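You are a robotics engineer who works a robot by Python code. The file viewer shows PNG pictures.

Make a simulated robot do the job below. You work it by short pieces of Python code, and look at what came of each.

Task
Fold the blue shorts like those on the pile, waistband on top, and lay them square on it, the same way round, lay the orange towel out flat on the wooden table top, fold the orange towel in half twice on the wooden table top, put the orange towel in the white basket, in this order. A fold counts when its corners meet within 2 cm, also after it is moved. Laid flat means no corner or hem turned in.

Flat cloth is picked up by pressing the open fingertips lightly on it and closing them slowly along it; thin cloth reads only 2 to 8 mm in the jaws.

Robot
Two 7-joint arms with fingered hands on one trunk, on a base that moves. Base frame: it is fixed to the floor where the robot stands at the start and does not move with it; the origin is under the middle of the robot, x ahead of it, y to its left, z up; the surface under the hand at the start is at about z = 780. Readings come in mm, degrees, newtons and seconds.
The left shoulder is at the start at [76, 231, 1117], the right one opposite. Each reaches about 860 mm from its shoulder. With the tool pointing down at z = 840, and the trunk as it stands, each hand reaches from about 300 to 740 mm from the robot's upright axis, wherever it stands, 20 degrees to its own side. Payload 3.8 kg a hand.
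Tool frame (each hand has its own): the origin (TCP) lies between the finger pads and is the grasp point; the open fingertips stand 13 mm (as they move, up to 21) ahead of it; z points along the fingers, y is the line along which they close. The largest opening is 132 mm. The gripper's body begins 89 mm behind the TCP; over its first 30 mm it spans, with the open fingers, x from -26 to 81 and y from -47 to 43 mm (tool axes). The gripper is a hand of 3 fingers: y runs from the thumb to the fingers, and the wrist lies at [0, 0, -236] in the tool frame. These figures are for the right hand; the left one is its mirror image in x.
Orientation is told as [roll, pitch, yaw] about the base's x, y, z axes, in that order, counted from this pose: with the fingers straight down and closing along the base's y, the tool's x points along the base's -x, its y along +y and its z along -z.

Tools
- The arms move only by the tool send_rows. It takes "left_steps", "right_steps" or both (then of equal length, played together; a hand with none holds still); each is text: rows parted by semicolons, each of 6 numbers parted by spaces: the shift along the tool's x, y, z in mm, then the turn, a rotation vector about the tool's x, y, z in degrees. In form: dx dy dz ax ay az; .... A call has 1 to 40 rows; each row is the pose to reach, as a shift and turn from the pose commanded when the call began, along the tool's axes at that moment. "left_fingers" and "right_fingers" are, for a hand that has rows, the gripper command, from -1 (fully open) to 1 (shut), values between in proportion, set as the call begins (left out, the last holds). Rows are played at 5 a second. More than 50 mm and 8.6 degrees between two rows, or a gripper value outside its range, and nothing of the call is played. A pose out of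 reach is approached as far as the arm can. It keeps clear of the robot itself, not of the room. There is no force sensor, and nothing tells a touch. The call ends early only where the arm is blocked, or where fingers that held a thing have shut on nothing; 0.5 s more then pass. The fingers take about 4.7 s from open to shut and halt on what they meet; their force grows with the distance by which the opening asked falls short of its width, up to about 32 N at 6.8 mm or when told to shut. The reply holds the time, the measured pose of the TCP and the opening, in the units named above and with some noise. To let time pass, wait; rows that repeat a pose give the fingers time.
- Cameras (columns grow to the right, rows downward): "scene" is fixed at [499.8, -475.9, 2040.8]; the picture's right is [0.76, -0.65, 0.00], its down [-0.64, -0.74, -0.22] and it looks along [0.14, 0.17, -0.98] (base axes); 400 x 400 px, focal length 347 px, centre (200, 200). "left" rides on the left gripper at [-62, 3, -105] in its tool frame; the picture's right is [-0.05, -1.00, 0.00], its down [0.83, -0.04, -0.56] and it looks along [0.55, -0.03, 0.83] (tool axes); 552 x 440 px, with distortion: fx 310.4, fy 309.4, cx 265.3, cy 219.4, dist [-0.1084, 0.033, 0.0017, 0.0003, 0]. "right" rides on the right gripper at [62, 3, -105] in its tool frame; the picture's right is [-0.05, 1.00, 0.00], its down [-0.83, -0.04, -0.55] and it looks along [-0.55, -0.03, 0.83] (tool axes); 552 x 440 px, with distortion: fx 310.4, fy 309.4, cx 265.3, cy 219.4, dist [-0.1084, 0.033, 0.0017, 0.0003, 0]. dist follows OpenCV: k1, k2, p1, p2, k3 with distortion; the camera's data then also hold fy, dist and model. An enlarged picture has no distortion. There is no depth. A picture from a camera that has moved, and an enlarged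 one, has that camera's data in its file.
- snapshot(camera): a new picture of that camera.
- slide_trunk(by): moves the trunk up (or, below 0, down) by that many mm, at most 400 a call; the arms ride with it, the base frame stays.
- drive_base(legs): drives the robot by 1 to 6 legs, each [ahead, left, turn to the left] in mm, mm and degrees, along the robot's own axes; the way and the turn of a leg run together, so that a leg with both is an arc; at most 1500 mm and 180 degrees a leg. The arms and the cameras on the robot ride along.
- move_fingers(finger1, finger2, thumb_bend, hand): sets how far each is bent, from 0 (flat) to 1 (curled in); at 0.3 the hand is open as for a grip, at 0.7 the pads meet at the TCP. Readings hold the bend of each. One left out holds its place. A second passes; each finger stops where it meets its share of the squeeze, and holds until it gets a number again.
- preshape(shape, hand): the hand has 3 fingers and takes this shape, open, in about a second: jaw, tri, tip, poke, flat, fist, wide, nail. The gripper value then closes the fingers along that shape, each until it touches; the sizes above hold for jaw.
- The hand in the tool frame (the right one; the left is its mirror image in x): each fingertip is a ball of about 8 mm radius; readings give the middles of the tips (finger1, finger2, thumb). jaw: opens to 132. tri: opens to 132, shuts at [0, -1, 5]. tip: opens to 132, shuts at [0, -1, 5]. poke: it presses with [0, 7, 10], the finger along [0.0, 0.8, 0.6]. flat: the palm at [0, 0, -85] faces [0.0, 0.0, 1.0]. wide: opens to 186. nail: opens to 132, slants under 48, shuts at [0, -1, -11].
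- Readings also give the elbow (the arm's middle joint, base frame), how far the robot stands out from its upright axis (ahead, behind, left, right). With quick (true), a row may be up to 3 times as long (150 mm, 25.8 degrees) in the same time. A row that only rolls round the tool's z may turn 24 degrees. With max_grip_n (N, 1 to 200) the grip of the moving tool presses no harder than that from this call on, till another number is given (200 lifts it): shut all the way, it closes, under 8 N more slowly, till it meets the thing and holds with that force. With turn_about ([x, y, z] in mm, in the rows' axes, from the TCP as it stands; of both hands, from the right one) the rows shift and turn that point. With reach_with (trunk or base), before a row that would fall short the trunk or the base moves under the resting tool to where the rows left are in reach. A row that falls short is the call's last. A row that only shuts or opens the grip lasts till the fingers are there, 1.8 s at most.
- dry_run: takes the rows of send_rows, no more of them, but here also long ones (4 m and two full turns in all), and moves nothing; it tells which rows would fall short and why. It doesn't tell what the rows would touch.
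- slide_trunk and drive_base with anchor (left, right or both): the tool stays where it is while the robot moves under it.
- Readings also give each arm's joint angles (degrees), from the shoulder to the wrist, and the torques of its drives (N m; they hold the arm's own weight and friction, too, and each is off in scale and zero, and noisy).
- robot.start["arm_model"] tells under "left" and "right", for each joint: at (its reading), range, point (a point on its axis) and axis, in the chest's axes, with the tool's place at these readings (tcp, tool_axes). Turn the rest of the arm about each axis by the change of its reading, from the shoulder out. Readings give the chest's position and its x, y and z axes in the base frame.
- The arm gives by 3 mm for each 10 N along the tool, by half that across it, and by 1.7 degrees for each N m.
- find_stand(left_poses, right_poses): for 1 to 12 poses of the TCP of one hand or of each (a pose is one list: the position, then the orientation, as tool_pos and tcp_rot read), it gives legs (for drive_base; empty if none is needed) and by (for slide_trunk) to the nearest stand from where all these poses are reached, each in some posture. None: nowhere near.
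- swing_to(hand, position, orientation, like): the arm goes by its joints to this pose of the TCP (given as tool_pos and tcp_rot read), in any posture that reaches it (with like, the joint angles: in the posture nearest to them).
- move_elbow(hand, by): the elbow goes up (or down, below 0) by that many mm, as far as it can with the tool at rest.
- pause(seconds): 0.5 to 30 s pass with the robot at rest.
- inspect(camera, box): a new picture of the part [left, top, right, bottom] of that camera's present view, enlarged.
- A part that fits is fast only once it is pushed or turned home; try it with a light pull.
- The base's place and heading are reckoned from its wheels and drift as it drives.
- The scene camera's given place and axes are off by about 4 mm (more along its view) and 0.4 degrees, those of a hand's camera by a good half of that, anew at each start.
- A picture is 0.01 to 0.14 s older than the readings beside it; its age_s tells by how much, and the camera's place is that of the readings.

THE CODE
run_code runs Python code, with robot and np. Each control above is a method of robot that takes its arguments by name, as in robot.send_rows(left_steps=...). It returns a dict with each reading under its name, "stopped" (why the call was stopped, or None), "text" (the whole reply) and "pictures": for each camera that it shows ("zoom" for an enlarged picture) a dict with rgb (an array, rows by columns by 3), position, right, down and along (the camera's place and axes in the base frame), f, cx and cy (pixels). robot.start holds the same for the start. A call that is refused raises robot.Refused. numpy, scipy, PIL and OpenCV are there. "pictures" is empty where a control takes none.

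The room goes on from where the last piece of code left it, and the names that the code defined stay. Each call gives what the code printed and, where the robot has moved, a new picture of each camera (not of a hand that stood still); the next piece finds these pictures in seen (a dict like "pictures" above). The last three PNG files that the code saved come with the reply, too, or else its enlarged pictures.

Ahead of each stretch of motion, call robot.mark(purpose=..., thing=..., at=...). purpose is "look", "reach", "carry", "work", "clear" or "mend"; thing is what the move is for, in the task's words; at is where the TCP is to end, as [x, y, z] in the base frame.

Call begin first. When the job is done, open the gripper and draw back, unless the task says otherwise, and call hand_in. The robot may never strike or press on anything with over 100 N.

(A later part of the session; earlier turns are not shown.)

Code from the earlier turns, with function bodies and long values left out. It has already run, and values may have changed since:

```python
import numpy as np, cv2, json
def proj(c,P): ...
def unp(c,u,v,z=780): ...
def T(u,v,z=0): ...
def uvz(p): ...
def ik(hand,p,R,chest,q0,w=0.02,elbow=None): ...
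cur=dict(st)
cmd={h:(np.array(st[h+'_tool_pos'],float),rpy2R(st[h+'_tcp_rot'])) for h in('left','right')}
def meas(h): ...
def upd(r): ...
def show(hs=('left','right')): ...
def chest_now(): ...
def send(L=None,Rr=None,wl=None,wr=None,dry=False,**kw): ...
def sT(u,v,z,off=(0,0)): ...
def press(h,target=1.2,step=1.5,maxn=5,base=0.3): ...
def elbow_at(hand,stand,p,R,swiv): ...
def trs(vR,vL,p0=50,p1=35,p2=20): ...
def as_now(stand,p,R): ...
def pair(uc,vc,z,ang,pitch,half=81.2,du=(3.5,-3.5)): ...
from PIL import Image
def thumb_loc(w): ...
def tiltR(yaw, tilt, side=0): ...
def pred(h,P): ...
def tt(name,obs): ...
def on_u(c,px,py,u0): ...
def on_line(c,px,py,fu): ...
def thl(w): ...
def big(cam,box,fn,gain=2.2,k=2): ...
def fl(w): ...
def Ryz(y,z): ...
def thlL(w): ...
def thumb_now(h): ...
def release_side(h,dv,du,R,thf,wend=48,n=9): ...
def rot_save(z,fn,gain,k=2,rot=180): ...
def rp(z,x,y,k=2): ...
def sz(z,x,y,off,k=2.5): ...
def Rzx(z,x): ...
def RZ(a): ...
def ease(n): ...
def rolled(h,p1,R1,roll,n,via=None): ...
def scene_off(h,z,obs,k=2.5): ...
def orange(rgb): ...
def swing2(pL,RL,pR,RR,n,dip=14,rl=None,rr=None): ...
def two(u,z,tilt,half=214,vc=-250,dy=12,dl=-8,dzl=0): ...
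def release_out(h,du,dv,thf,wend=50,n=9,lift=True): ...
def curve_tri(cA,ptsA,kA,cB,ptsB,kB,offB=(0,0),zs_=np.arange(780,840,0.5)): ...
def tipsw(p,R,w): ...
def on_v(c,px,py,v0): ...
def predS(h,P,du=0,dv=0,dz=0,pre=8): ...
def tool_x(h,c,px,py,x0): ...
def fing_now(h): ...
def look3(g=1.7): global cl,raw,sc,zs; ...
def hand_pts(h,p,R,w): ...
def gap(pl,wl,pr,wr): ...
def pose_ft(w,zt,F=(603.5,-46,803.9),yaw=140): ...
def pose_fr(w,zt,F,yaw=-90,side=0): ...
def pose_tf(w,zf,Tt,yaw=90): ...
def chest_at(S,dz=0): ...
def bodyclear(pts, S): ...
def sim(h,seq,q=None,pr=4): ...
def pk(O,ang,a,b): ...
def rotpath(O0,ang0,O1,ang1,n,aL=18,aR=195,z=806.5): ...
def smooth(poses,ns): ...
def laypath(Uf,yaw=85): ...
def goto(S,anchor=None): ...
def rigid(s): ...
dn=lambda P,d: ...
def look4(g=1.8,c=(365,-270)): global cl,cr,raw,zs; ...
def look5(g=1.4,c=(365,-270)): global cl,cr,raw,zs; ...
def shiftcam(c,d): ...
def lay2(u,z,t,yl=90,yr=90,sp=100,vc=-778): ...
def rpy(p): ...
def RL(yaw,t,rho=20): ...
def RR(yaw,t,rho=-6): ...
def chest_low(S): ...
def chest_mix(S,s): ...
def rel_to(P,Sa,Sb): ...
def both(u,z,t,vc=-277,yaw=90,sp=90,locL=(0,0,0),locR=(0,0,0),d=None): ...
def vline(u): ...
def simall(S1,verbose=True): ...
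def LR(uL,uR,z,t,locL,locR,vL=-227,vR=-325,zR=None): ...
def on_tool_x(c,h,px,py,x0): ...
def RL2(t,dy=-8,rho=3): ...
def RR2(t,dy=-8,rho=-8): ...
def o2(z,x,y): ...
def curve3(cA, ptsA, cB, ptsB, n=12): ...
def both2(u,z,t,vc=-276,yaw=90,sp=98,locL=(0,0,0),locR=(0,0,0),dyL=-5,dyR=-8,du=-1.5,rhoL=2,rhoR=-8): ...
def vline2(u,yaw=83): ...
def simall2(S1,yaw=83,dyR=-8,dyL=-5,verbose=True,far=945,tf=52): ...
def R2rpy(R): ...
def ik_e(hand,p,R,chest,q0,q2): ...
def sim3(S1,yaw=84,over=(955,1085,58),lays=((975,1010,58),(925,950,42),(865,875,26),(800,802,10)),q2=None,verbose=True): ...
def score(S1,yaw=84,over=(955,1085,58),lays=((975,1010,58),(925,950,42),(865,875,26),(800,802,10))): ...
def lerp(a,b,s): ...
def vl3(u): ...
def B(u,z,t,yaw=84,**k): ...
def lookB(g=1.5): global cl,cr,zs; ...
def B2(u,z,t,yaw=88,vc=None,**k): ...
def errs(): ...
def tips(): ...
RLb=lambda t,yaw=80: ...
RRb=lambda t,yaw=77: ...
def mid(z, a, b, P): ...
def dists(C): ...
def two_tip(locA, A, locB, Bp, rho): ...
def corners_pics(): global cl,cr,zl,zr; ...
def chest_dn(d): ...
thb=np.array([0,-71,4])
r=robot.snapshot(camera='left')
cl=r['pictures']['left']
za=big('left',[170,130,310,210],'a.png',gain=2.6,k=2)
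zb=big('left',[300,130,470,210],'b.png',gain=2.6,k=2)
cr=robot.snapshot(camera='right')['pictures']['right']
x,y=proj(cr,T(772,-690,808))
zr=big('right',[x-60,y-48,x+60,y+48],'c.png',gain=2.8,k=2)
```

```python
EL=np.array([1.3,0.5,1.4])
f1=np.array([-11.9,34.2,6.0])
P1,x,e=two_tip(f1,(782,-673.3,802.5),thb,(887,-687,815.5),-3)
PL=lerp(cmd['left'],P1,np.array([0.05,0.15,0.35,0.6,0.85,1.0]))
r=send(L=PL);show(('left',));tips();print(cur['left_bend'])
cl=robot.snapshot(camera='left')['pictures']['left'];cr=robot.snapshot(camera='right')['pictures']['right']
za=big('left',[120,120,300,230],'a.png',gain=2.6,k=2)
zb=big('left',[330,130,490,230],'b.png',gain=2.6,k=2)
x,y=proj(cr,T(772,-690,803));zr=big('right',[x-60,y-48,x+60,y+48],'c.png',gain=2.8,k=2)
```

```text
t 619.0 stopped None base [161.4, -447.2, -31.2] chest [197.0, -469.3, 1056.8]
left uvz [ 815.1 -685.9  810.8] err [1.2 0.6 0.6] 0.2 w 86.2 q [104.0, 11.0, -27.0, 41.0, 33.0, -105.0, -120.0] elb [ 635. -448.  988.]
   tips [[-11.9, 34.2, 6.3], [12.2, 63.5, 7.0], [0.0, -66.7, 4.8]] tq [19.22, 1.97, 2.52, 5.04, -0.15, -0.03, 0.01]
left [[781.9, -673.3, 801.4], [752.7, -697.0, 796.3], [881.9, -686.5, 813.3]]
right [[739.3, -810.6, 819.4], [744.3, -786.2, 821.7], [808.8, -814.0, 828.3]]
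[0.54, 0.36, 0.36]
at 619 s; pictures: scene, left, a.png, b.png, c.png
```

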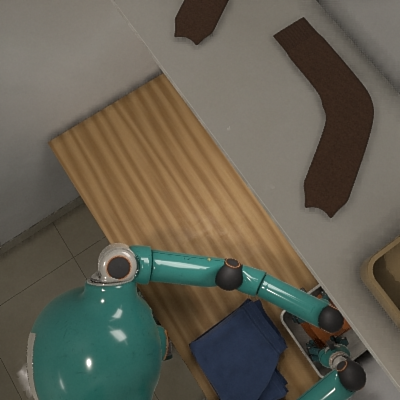

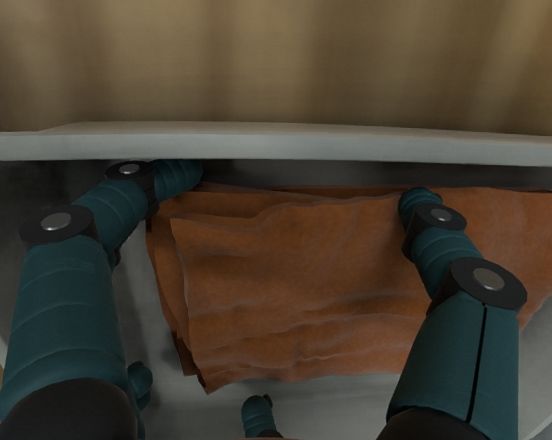

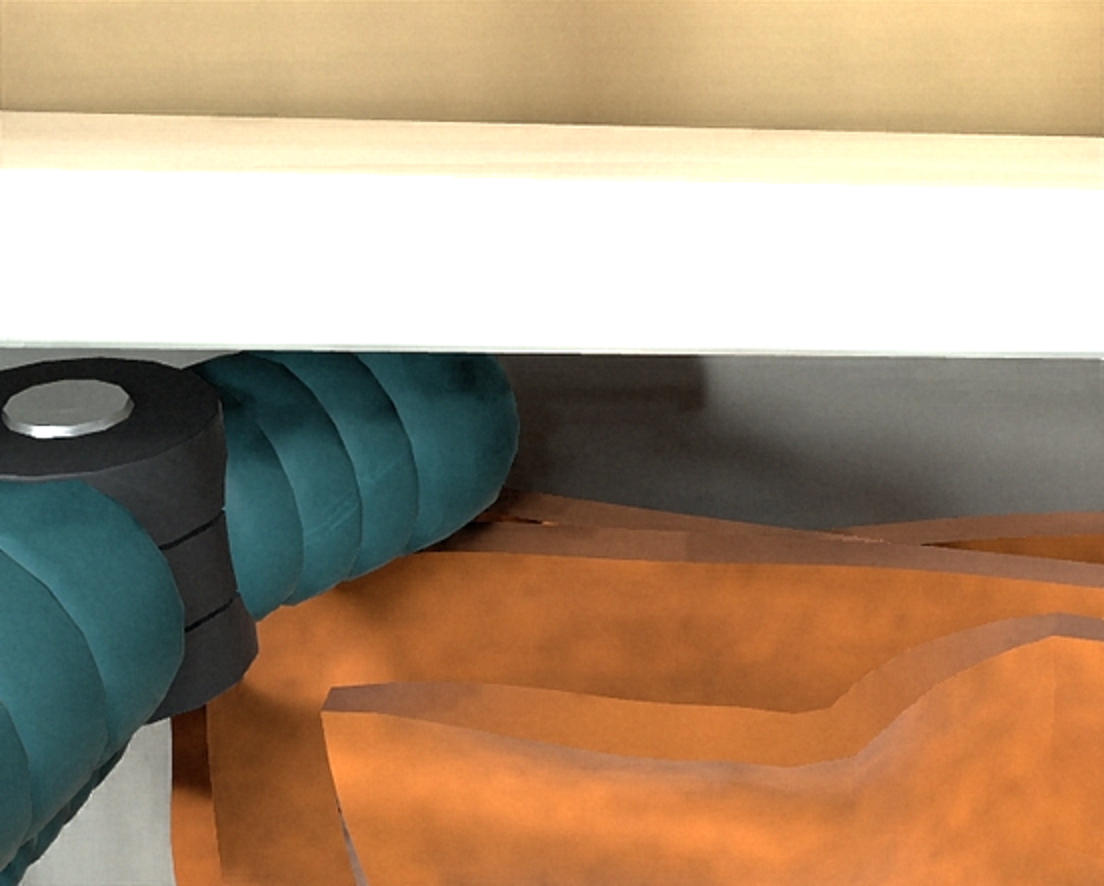

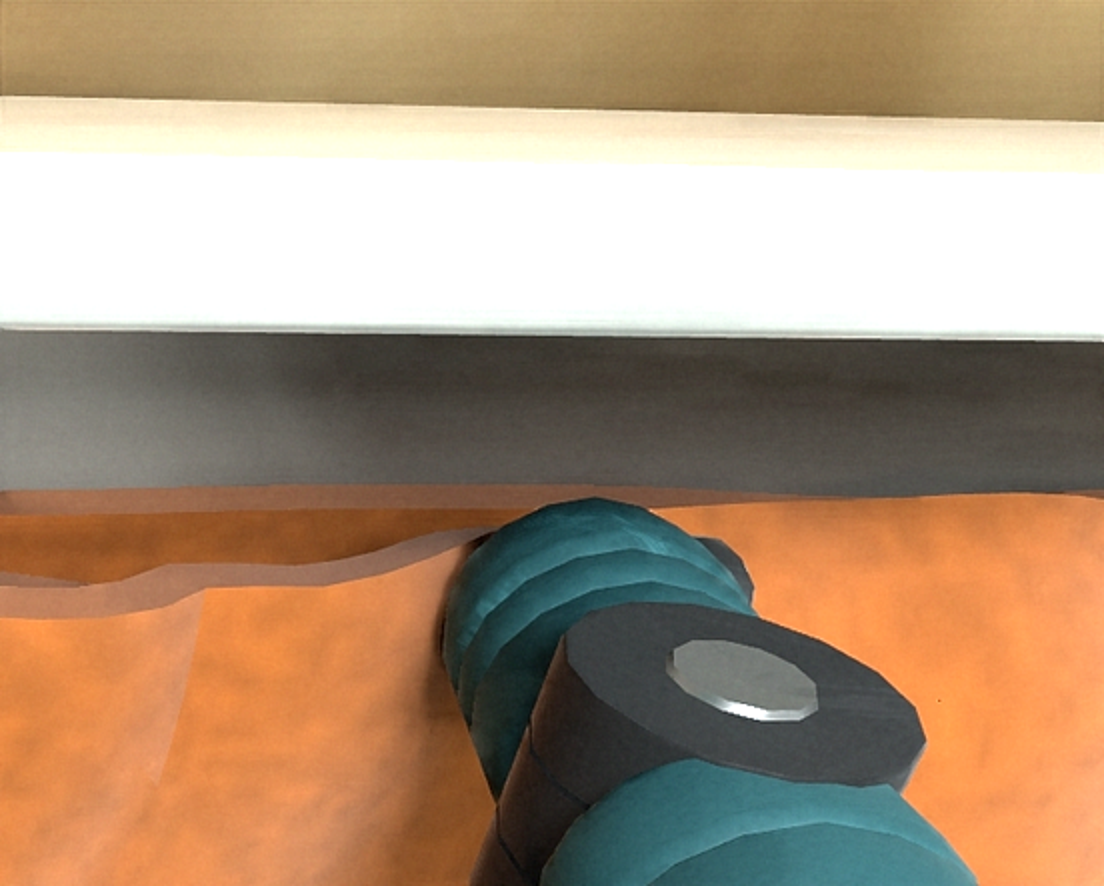

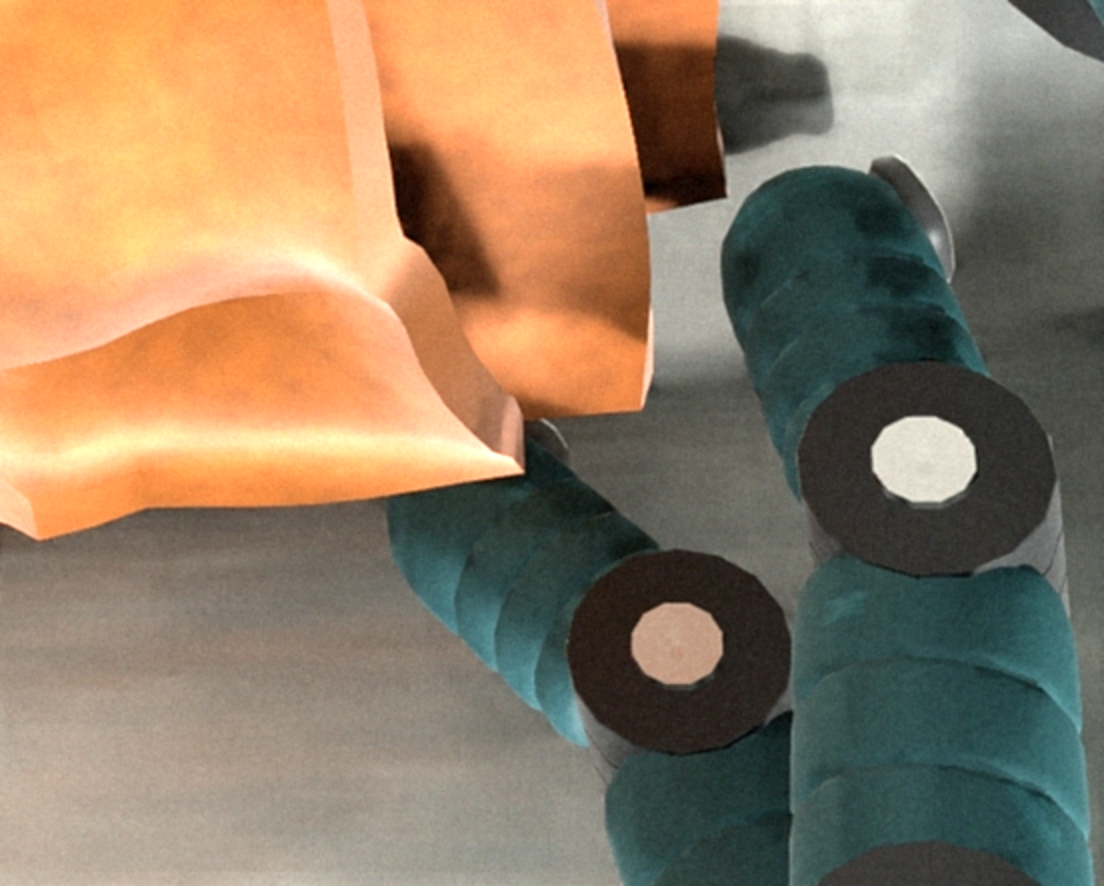

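```python
EL=np.array([1.2,0.6,0.8])
thb=np.array([0,-67.5,4.8]);f2=np.array([12.2,65,7])
seq=[((782,-673.3,801.5),(883,-679,812.5),-3),((782,-673.3,801.5),(883,-674,808),-2.5),((782,-673.3,801.5),(883,-673.8,802),-2),((782,-673.5,801.5),(883,-674.2,797.5),-1.5),
     ((782,-676.8,801.5),(883,-681,797),-0.5),((782,-679.7,801.3),(883,-686.5,796.8),0.5),((782,-681,798),(883,-687.3,795),1),((782,-681.7,795.8),(883,-687.5,793.3),1)]
q=np.array(cur['left_joint angles'],float);PL=[]
for A,Bp,rho in seq:
    P,x,e=two_tip(f1,A,thb,Bp,rho);PL.append(P)
    q,err,pts=ik('left',*P,chest_now(),q,w=0.03)
    print(uvz(P[0]).round(),x.round(1),e.round(1),q.round(),round(err,1),'inner',(uvz(P[0]+P[1]@f2)+EL).round())
r=send(L=PL,dry=True)
if 'every row is in reach' in r['text']:
    robot.mark(purpose='mend',thing='orange towel',at=PL[-1][0].tolist())
    r=send(L=PL);show(('left',));tips();print(cur['left_bend'])
    cl=robot.snapshot(camera='left')['pictures']['left'];cr=robot.snapshot(camera='right')['pictures']['right']
    za=big('left',[120,120,300,230],'a.png',gain=2.6,k=2)
    zb=big('left',[330,130,490,230],'b.png',gain=2.6,k=2)
    x,y=proj(cr,T(772,-690,803));zr=big('right',[x-60,y-48,x+60,y+48],'c.png',gain=2.8,k=2)
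```

```text
[ 815. -684.  810.] [93.5  5.9] [ 0.6 -0.   0.1] [ 104.   10.  -26.   40.   33. -105. -117.] 0.0 inner [ 753. -699.  796.]
[ 816. -682.  808.] [96.3  3.3] [ 1.2 -0.   0.1] [ 105.   10.  -25.   36.   34. -104. -116.] 0.0 inner [ 754. -701.  798.]
[ 816. -682.  806.] [96.4 -0.2] [ 1.4 -0.   0. ] [ 108.   10.  -23.   30.   36. -103. -119.] 0.0 inner [ 754. -701.  800.]
[ 816. -682.  805.] [96.3 -2.8] [ 1.3 -0.  -0.1] [ 111.    9.  -22.   22.   37. -100. -122.] 0.0 inner [ 754. -701.  801.]
[ 816. -687.  805.] [94.3 -3.2] [ 1.2 -0.1 -0.1] [ 112.    9.  -21.   20.   37.  -99. -125.] 0.0 inner [ 753. -703.  802.]
[ 816. -690.  805.] [92.8 -3.3] [ 1.1 -0.1 -0. ] [ 111.    9.  -21.   20.   38.  -98. -126.] 0.0 inner [ 752. -705.  802.]
[ 816. -692.  802.] [93.1 -2.5] [ 1.2 -0.1 -0. ] [ 109.    9.  -21.   25.   37.  -99. -124.] 0.0 inner [ 753. -707.  799.]
[ 816. -692.  800.] [93.4 -2.2] [ 1.2 -0.1 -0. ] [ 109.    9.  -22.   26.   37.  -99. -124.] 0.0 inner [ 753. -708.  796.]
every row is in reach
left fingertips at the last pose, as now bent (base frame): [[700.0, -766.0, 796.0], [670.0, -788.0, 796.0], [800.0, -783.0, 794.0]]
t 621.1 stopped None base [161.4, -447.2, -31.2] chest [197.1, -469.1, 1056.8]
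left uvz [ 817.2 -692.   801.6] err [1.3 0.  1.7] 0.4 w 93.9 q [108.0, 10.0, -22.0, 27.0, 37.0, -99.0, -123.0] elb [ 632. -458. 1013.]
   tips [[-11.9, 34.2, 6.3], [12.0, 73.6, 4.9], [-0.3, -74.8, 3.7]] tq [18.96, 3.25, 2.03, 4.86, -0.04, 0.03, 0.11]
left [[782.2, -682.3, 796.2], [744.3, -708.4, 799.4], [891.7, -687.5, 795.4]]
right [[739.4, -810.5, 819.4], [744.4, -786.0, 821.7], [808.9, -813.9, 828.3]]
[0.54, 0.3, 0.33]
at 621 s; pictures: scene, left, a.png, b.png, c.png
```

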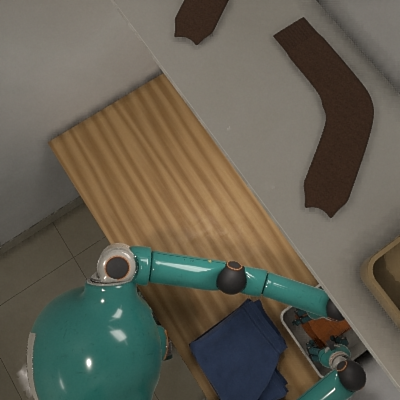

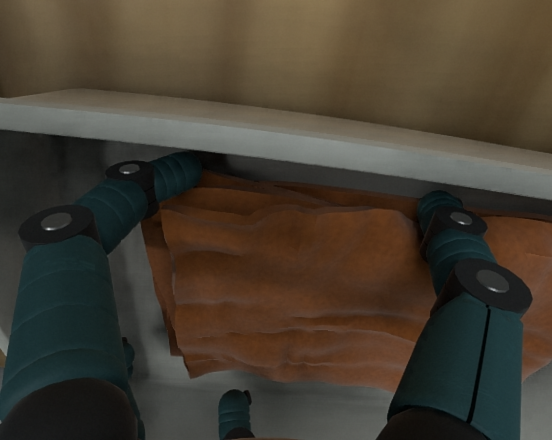

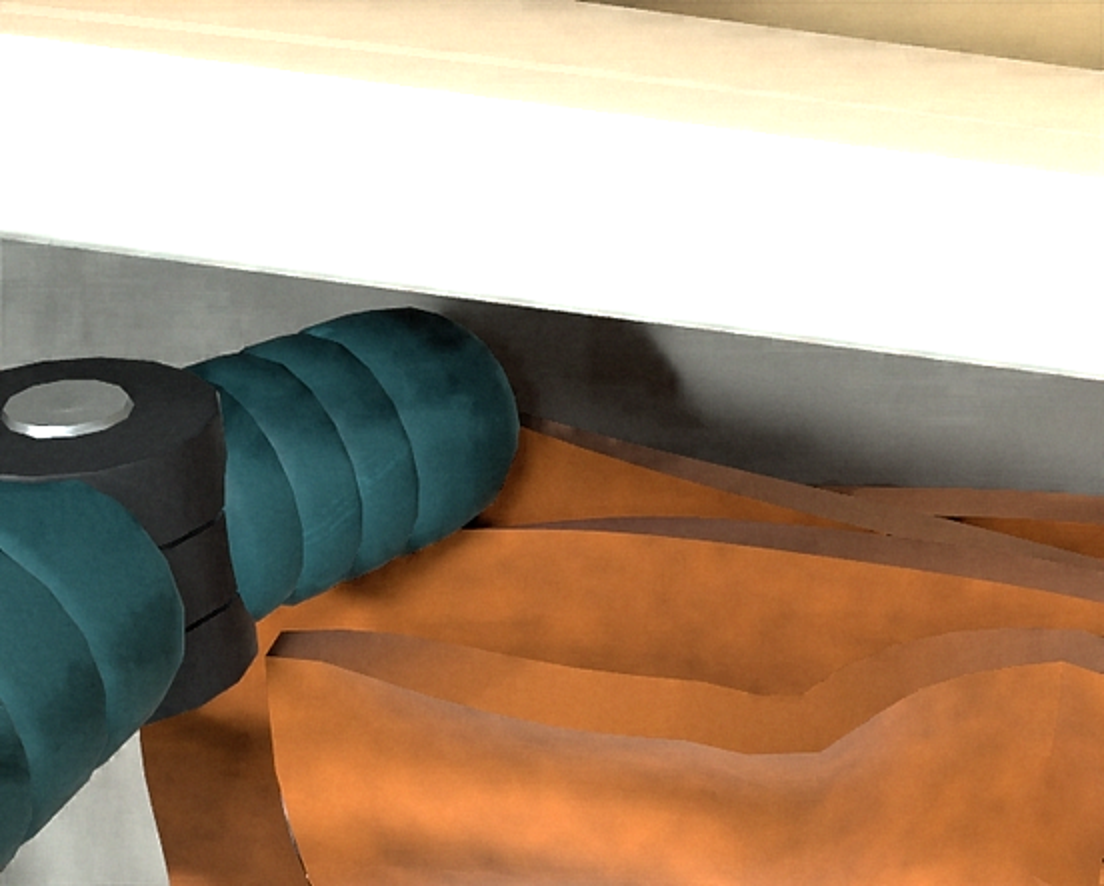

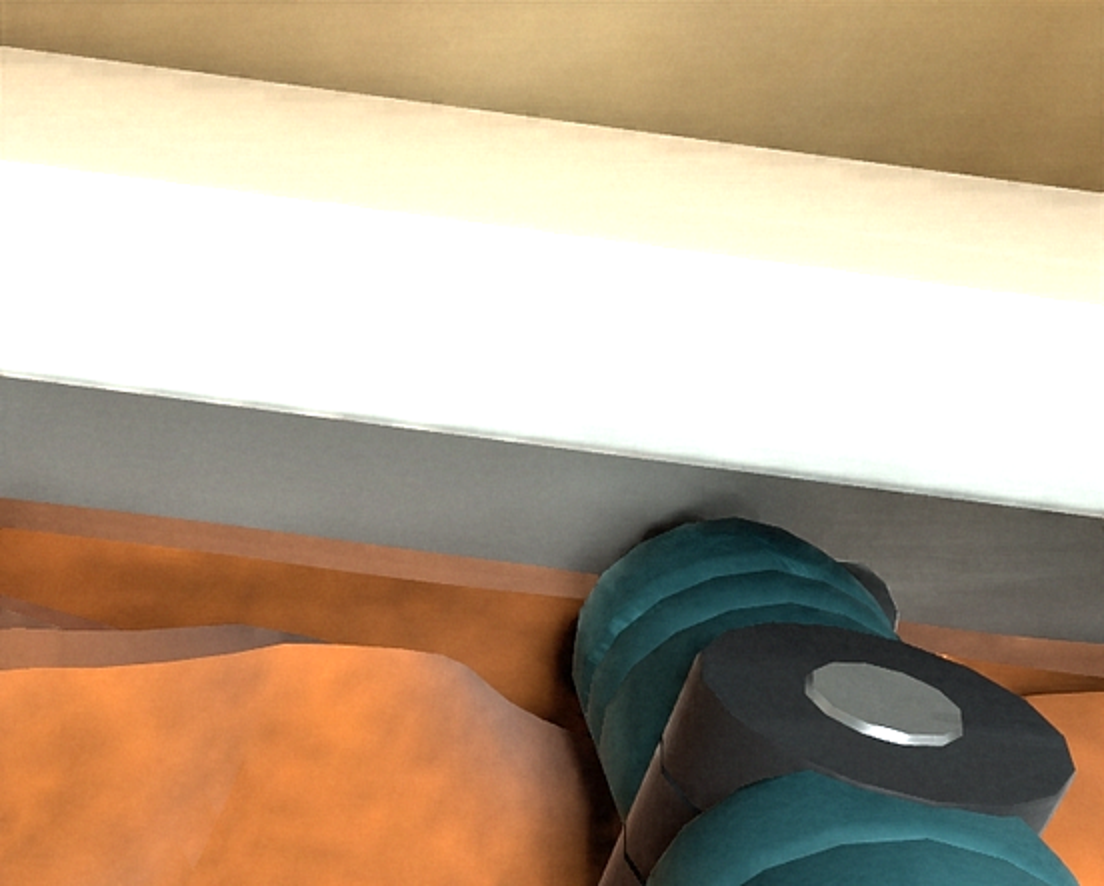

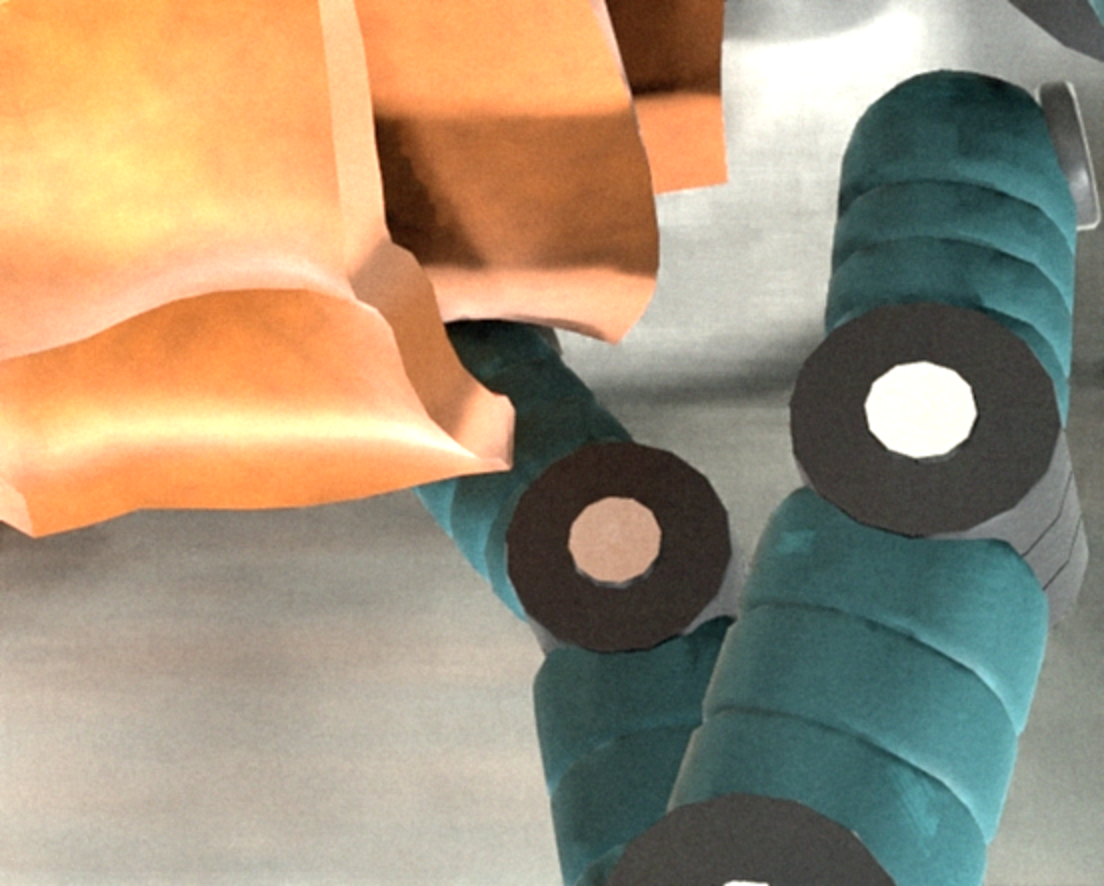

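```python
thb=np.array([-0.3,-74.8,3.7]);EL=np.array([1.3,0.2,1.3])
P,x,e=two_tip(f1,(782.2,-682.2,795.8),thb,(891.7,-688,792.8),1.5);print(x,e)
r=send(L=lerp(cmd['left'],P,[0.6,1.0]));show(('left',));tips()
r=upd(robot.move_fingers(finger1=0.475,hand='left'));show(('left',));tips();print(cur['left_bend'])
cl=robot.snapshot(camera='left')['pictures']['left'];cr=robot.snapshot(camera='right')['pictures']['right']
za=big('left',[120,120,300,230],'a.png',gain=2.6,k=2)
zb=big('left',[330,130,490,230],'b.png',gain=2.6,k=2)
x,y=proj(cr,T(772,-690,803));zr=big('right',[x-60,y-48,x+60,y+48],'c.png',gain=2.8,k=2)
```

```text
[93.00985452 -2.94384248] [-0.05479606  0.00290244  0.00150123]
t 621.8 stopped None base [161.4, -447.1, -31.2] chest [196.7, -469.0, 1056.8]
left uvz [ 818.  -691.7  801.7] err [2.  0.7 2.7] 0.4 w 94.1 q [110.0, 9.0, -21.0, 23.0, 38.0, -98.0, -125.0] elb [ 630. -463. 1021.]
   tips [[-11.9, 34.2, 6.3], [12.0, 73.6, 4.9], [-0.3, -74.8, 3.7]] tq [17.75, 2.5, 1.94, 4.5, 0.22, 0.1, 0.0]
left [[783.0, -681.6, 796.7], [744.9, -707.4, 800.4], [892.4, -687.7, 794.6]]
right [[739.1, -810.4, 819.6], [744.1, -786.0, 821.9], [808.6, -813.8, 828.5]]
t 622.8 stopped None base [161.4, -447.1, -31.2] chest [196.7, -469.0, 1056.8]
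left uvz [ 818.1 -691.9  801.9] err [2.1 0.4 2.9] 0.6 w 105.7 q [110.0, 9.0, -21.0, 24.0, 38.0, -98.0, -125.0] elb [ 630. -463. 1021.]
   tips [[-12.2, 45.2, 6.6], [12.0, 73.6, 4.9], [-0.1, -74.8, 4.0]] tq [17.05, 2.86, 1.41, 5.08, 0.22, 0.07, 0.05]
left [[772.1, -682.2, 796.9], [745.1, -707.7, 800.4], [892.6, -688.2, 794.8]]
right [[739.1, -810.4, 819.6], [744.1, -786.0, 821.9], [808.6, -813.8, 828.5]]
[0.47, 0.3, 0.32]
at 623 s; pictures: scene, left, a.png, b.png, c.png
```

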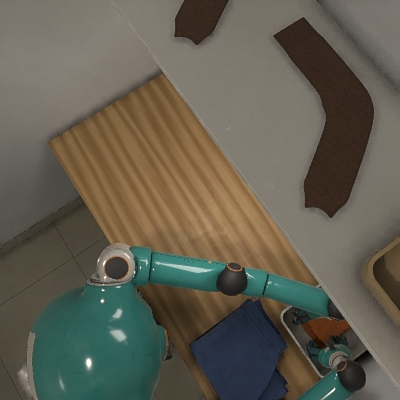

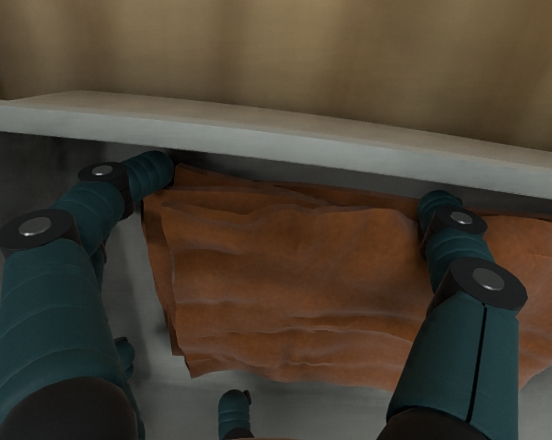

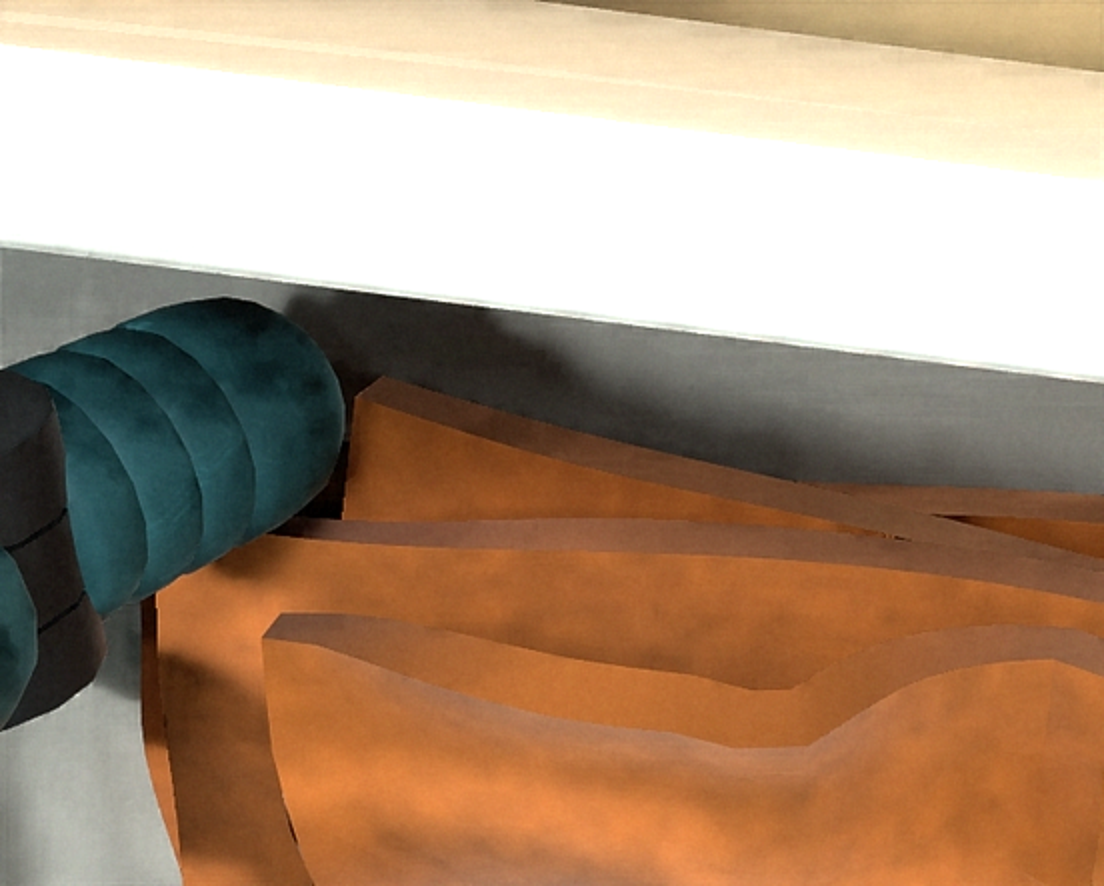

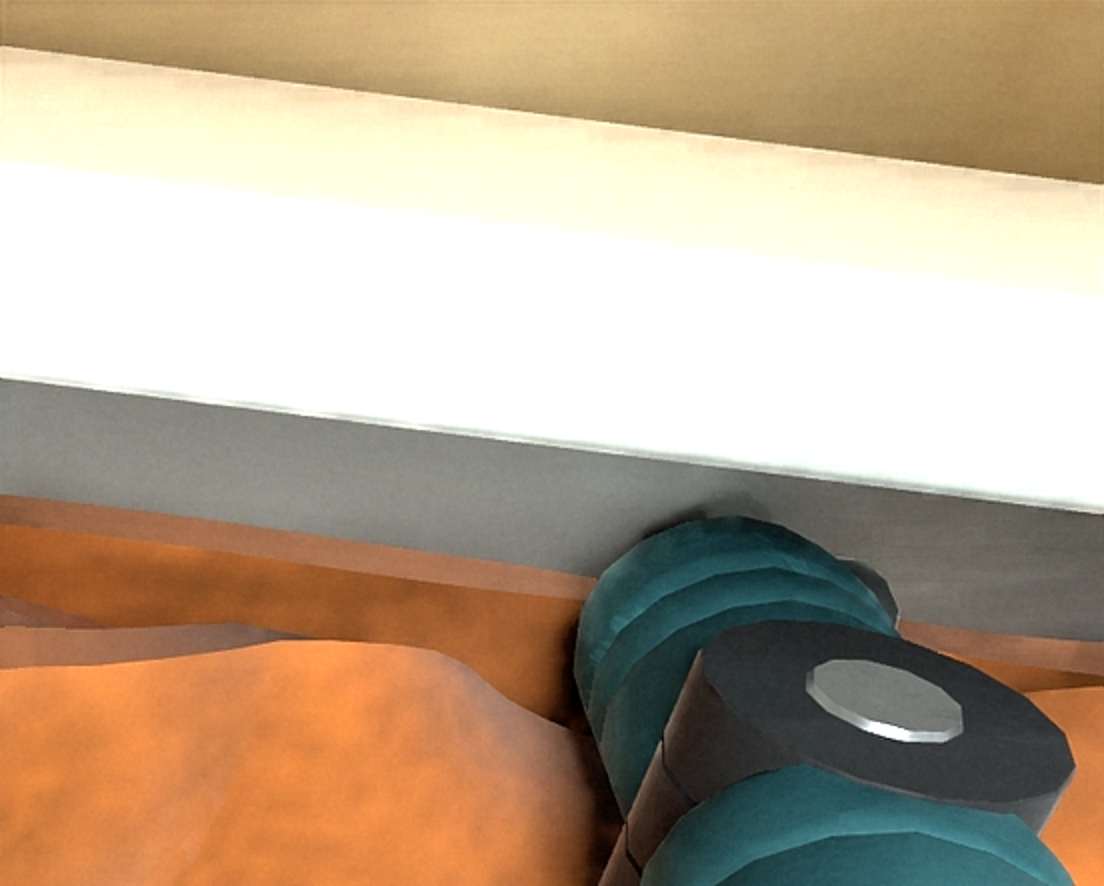

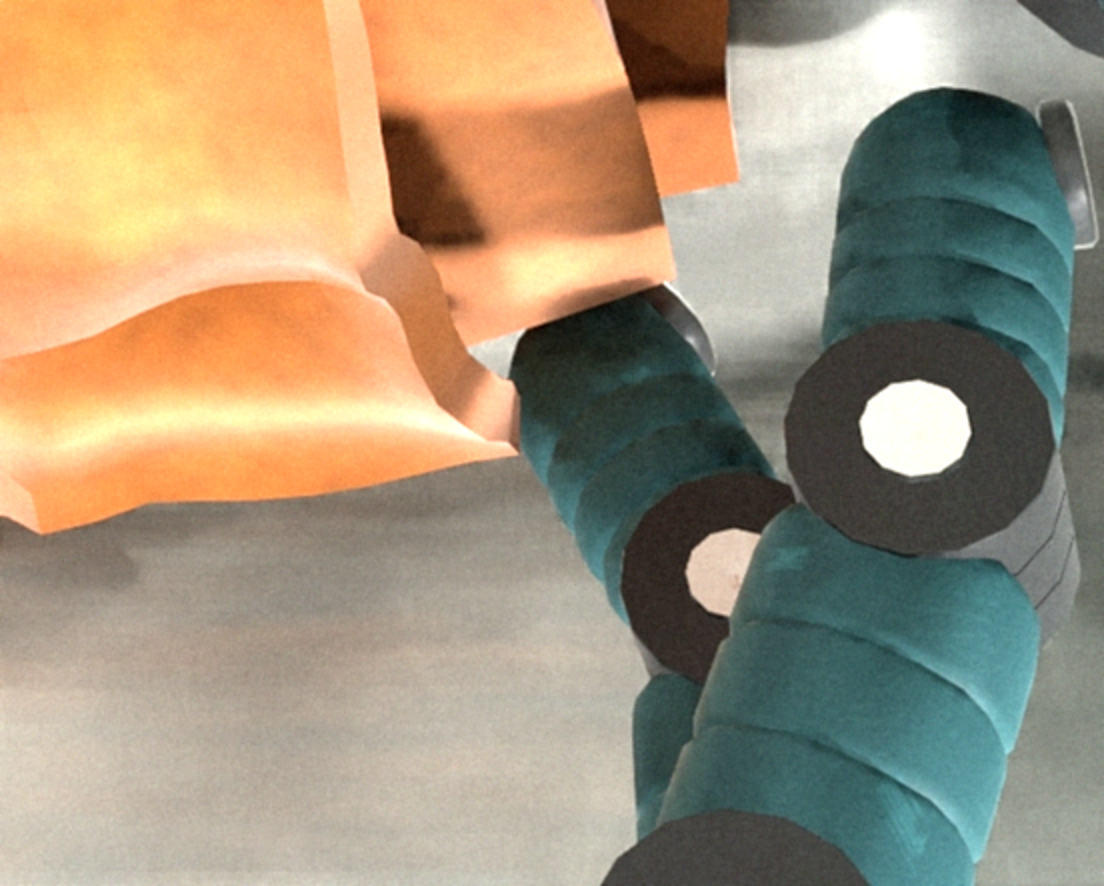

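```python
print('L2 corner',[uvz(unp(za,370/2,388/2,z)).round(1).tolist() for z in (788,790.5)],'edge',[uvz(unp(za,x/2,y/2,790)).round(1).tolist()[:2] for x,y in ((480,422),(600,455),(760,492))])
print('L3 edge',[uvz(unp(za,x/2,y/2,798)).round(1).tolist()[:2] for x,y in ((300,528),(450,535),(600,535),(800,543))])
print('L1 edge',[uvz(unp(zb,x/2,y/2,784.3)).round(1).tolist()[:2] for x,y in ((100,520),(560,585),(1050,652))])
f1=np.array([-12.2,45.2,6.6]);thb=np.array([-0.2,-74.8,3.9]);EL=np.array([1.5,0.3,1.4])
P,x,e=two_tip(f1,(768.5,-681.3,802.3),thb,(888.5,-687.8,797.8),2.5);print(x,e)
q,err,pts=ik('left',*P,chest_now(),np.array(cur['left_joint angles'],float),w=0.03);print(q.round(),err)
Pm=(cmd['left'][0]+np.array([0,0,3.0]),cmd['left'][1])
r=send(L=[Pm,P]);show(('left',));tips()
r=upd(robot.move_fingers(finger1=0.58,hand='left'));show(('left',));tips();print(cur['left_bend'])
def pics3():
    global cl,cr,za,zb,zr
    cl=robot.snapshot(camera='left')['pictures']['left'];cr=robot.snapshot(camera='right')['pictures']['right']
    za=big('left',[120,120,300,230],'a.png',gain=2.6,k=2)
    zb=big('left',[330,130,490,230],'b.png',gain=2.6,k=2)
    x,y=proj(cr,T(772,-690,803));zr=big('right',[x-60,y-48,x+60,y+48],'c.png',gain=2.8,k=2)
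pics3()
```

```text
L2 corner [[779.1, -686.2, 788.0], [779.9, -684.9, 790.5]] edge [[787.2, -686.8], [795.6, -688.3], [806.8, -689.8]]
L3 edge [[776.9, -692.1], [786.9, -691.3], [797.0, -690.0], [810.3, -689.0]]
L1 edge [[851.8, -691.1], [884.5, -692.2], [919.9, -693.1]]
[92.55097054 -3.69238888] [ 0.3677959  -0.01992226 -0.01379253]
[ 108.   10.  -20.   29.   38. -101. -124.] 0.010041891593486528
t 623.6 stopped None base [161.4, -447.1, -31.2] chest [197.1, -469.2, 1056.7]
left uvz [ 813.9 -691.1  806. ] err [0.8 0.4 0.9] 0.3 w 104.8 q [107.0, 10.0, -20.0, 30.0, 38.0, -101.0, -123.0] elb [ 636. -453. 1008.]
   tips [[-12.2, 45.2, 6.6], [12.0, 73.6, 4.9], [0.3, -74.5, 3.7]] tq [19.75, 2.41, 2.41, 5.61, 0.18, 0.05, 0.05]
left [[767.8, -681.4, 801.6], [740.8, -706.8, 806.1], [887.9, -688.0, 797.8]]
right [[739.4, -810.5, 819.5], [744.4, -786.0, 821.8], [808.9, -813.9, 828.4]]
t 624.7 stopped None base [161.4, -447.2, -31.2] chest [197.1, -469.3, 1056.7]
left uvz [ 813.8 -691.3  806.4] err [0.7 0.1 1.3] 0.3 w 89.0 q [107.0, 10.0, -20.0, 29.0, 38.0, -101.0, -123.0] elb [ 635. -453. 1009.]
   tips [[-11.8, 30.7, 6.6], [12.0, 73.6, 4.9], [0.3, -74.5, 3.7]] tq [19.3, 3.2, 1.61, 5.89, 0.04, -0.04, 0.07]
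left [[782.2, -681.3, 801.2], [740.7, -707.0, 806.5], [887.9, -688.2, 798.2]]
right [[739.3, -810.6, 819.4], [744.3, -786.2, 821.7], [808.8, -814.0, 828.3]]
[0.57, 0.3, 0.33]
at 625 s; pictures: scene, left, a.png, b.png, c.png
```

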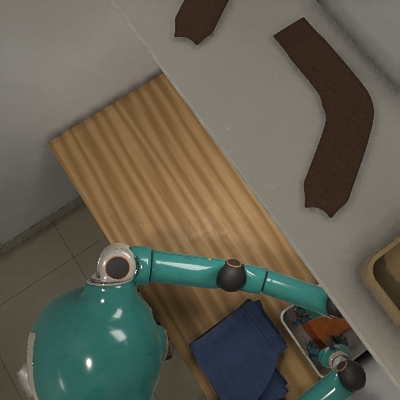

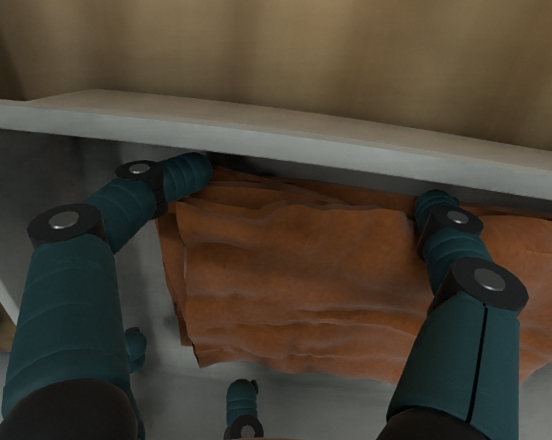

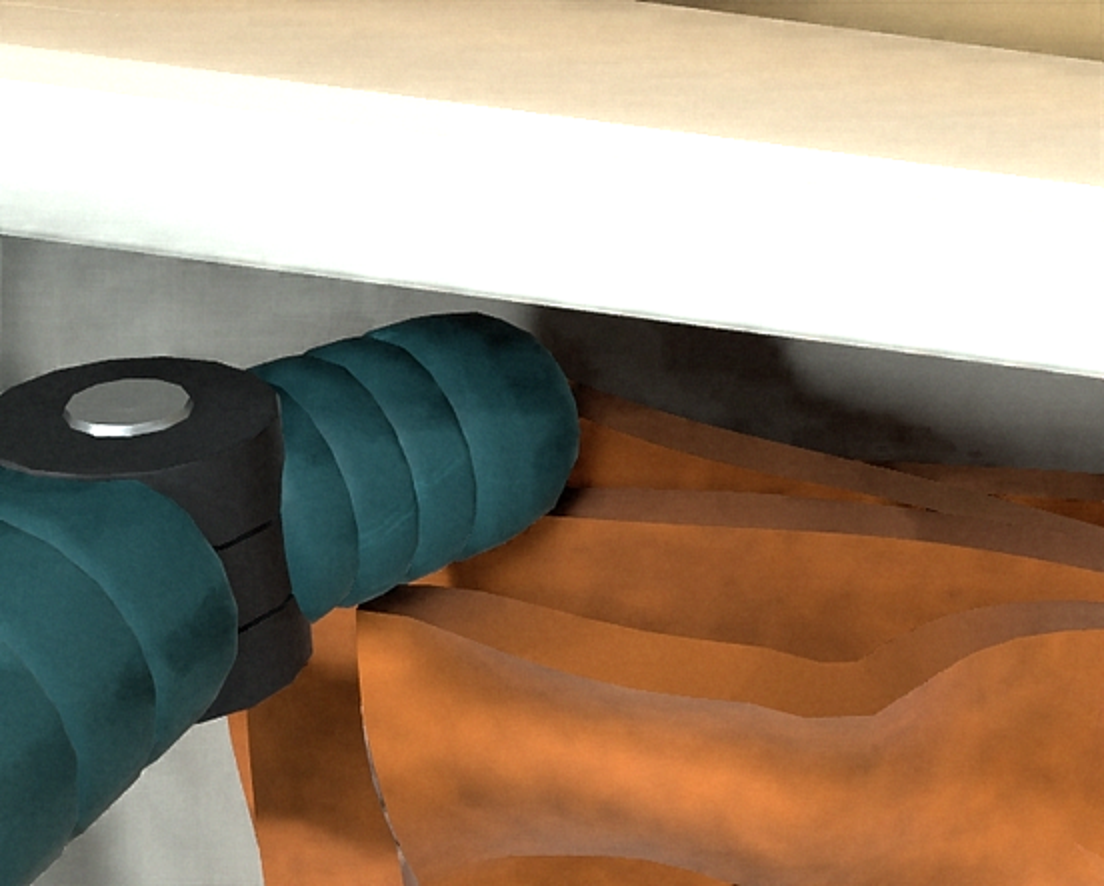

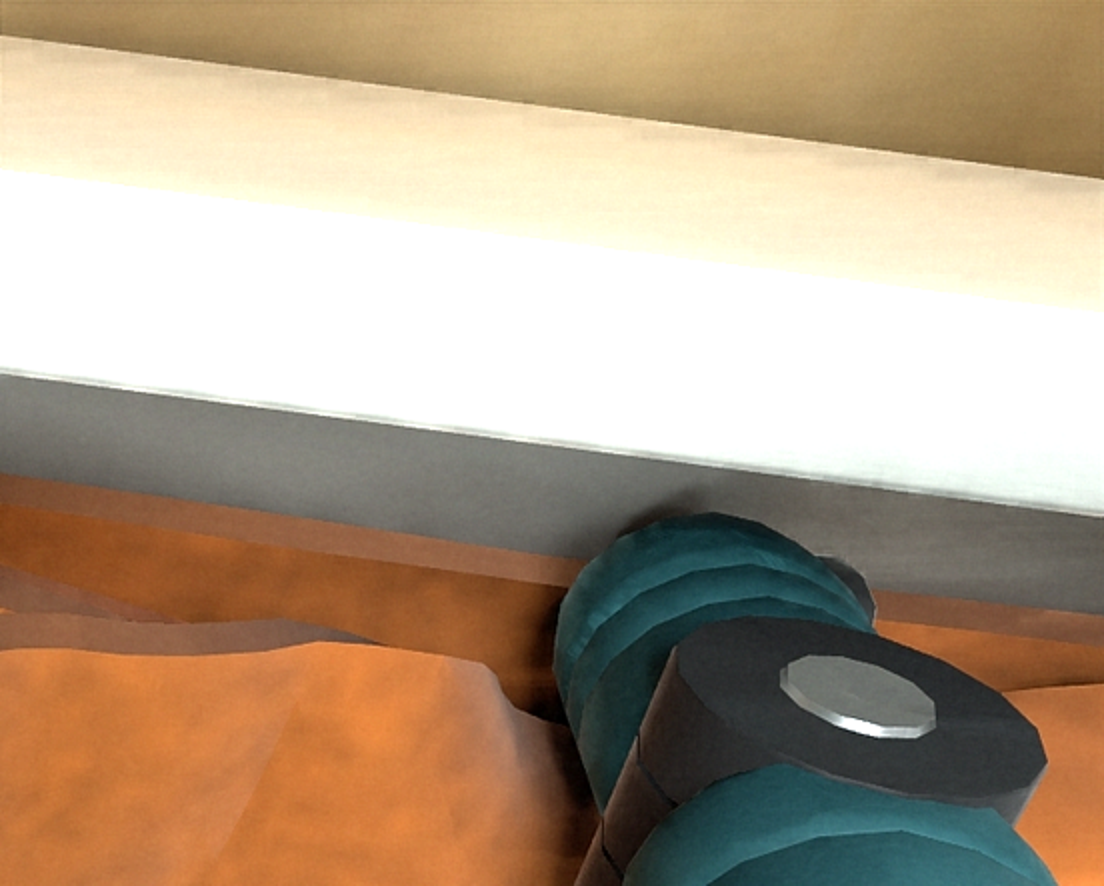

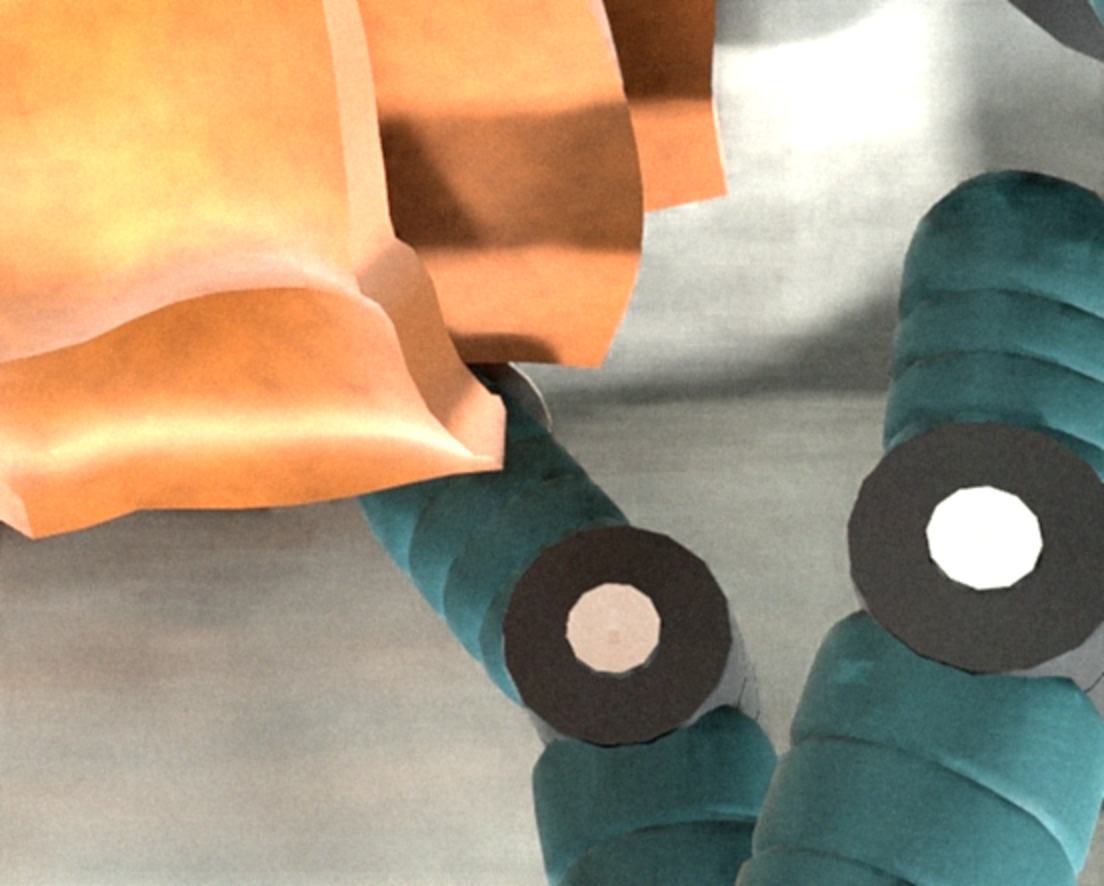

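```python
f1=np.array([-11.8,28.5,6.6]);thb=np.array([0.2,-74.5,3.7]);EL=np.array([1.0,0.3,1.3])
Pa,x,e=two_tip(f1,(786,-682.6,799.5),thb,(889.5,-688,797),2.2)
P,x,e=two_tip(f1,(786,-683.4,792.8),thb,(889.5,-688.3,792.6),1.5);print(x,e)
r=send(L=[Pa]+lerp(Pa,P,[0.6,1.0]));show(('left',));tips();pics3()
```

```text
[93.88765581 -1.89811732] [ 0.12096193 -0.0057267  -0.00023416]
t 625.9 stopped None base [161.4, -447.1, -31.2] chest [196.8, -469.0, 1056.8]
left uvz [ 815.6 -693.4  800.5] err [ 1.2 -0.1  3. ] 0.6 w 89.9 q [107.0, 10.0, -22.0, 29.0, 37.0, -100.0, -122.0] elb [ 633. -456. 1007.]
   tips [[-11.9, 29.1, 6.3], [12.0, 73.6, 4.9], [0.3, -75.4, 3.8]] tq [17.52, 3.16, 1.22, 5.2, 0.01, 0.08, 0.07]
left [[785.7, -683.6, 794.6], [742.9, -710.4, 797.6], [890.8, -688.9, 795.0]]
right [[739.1, -810.4, 819.4], [744.1, -786.0, 821.7], [808.6, -813.8, 828.3]]
at 626 s; pictures: scene, left, a.png, b.png, c.png
```

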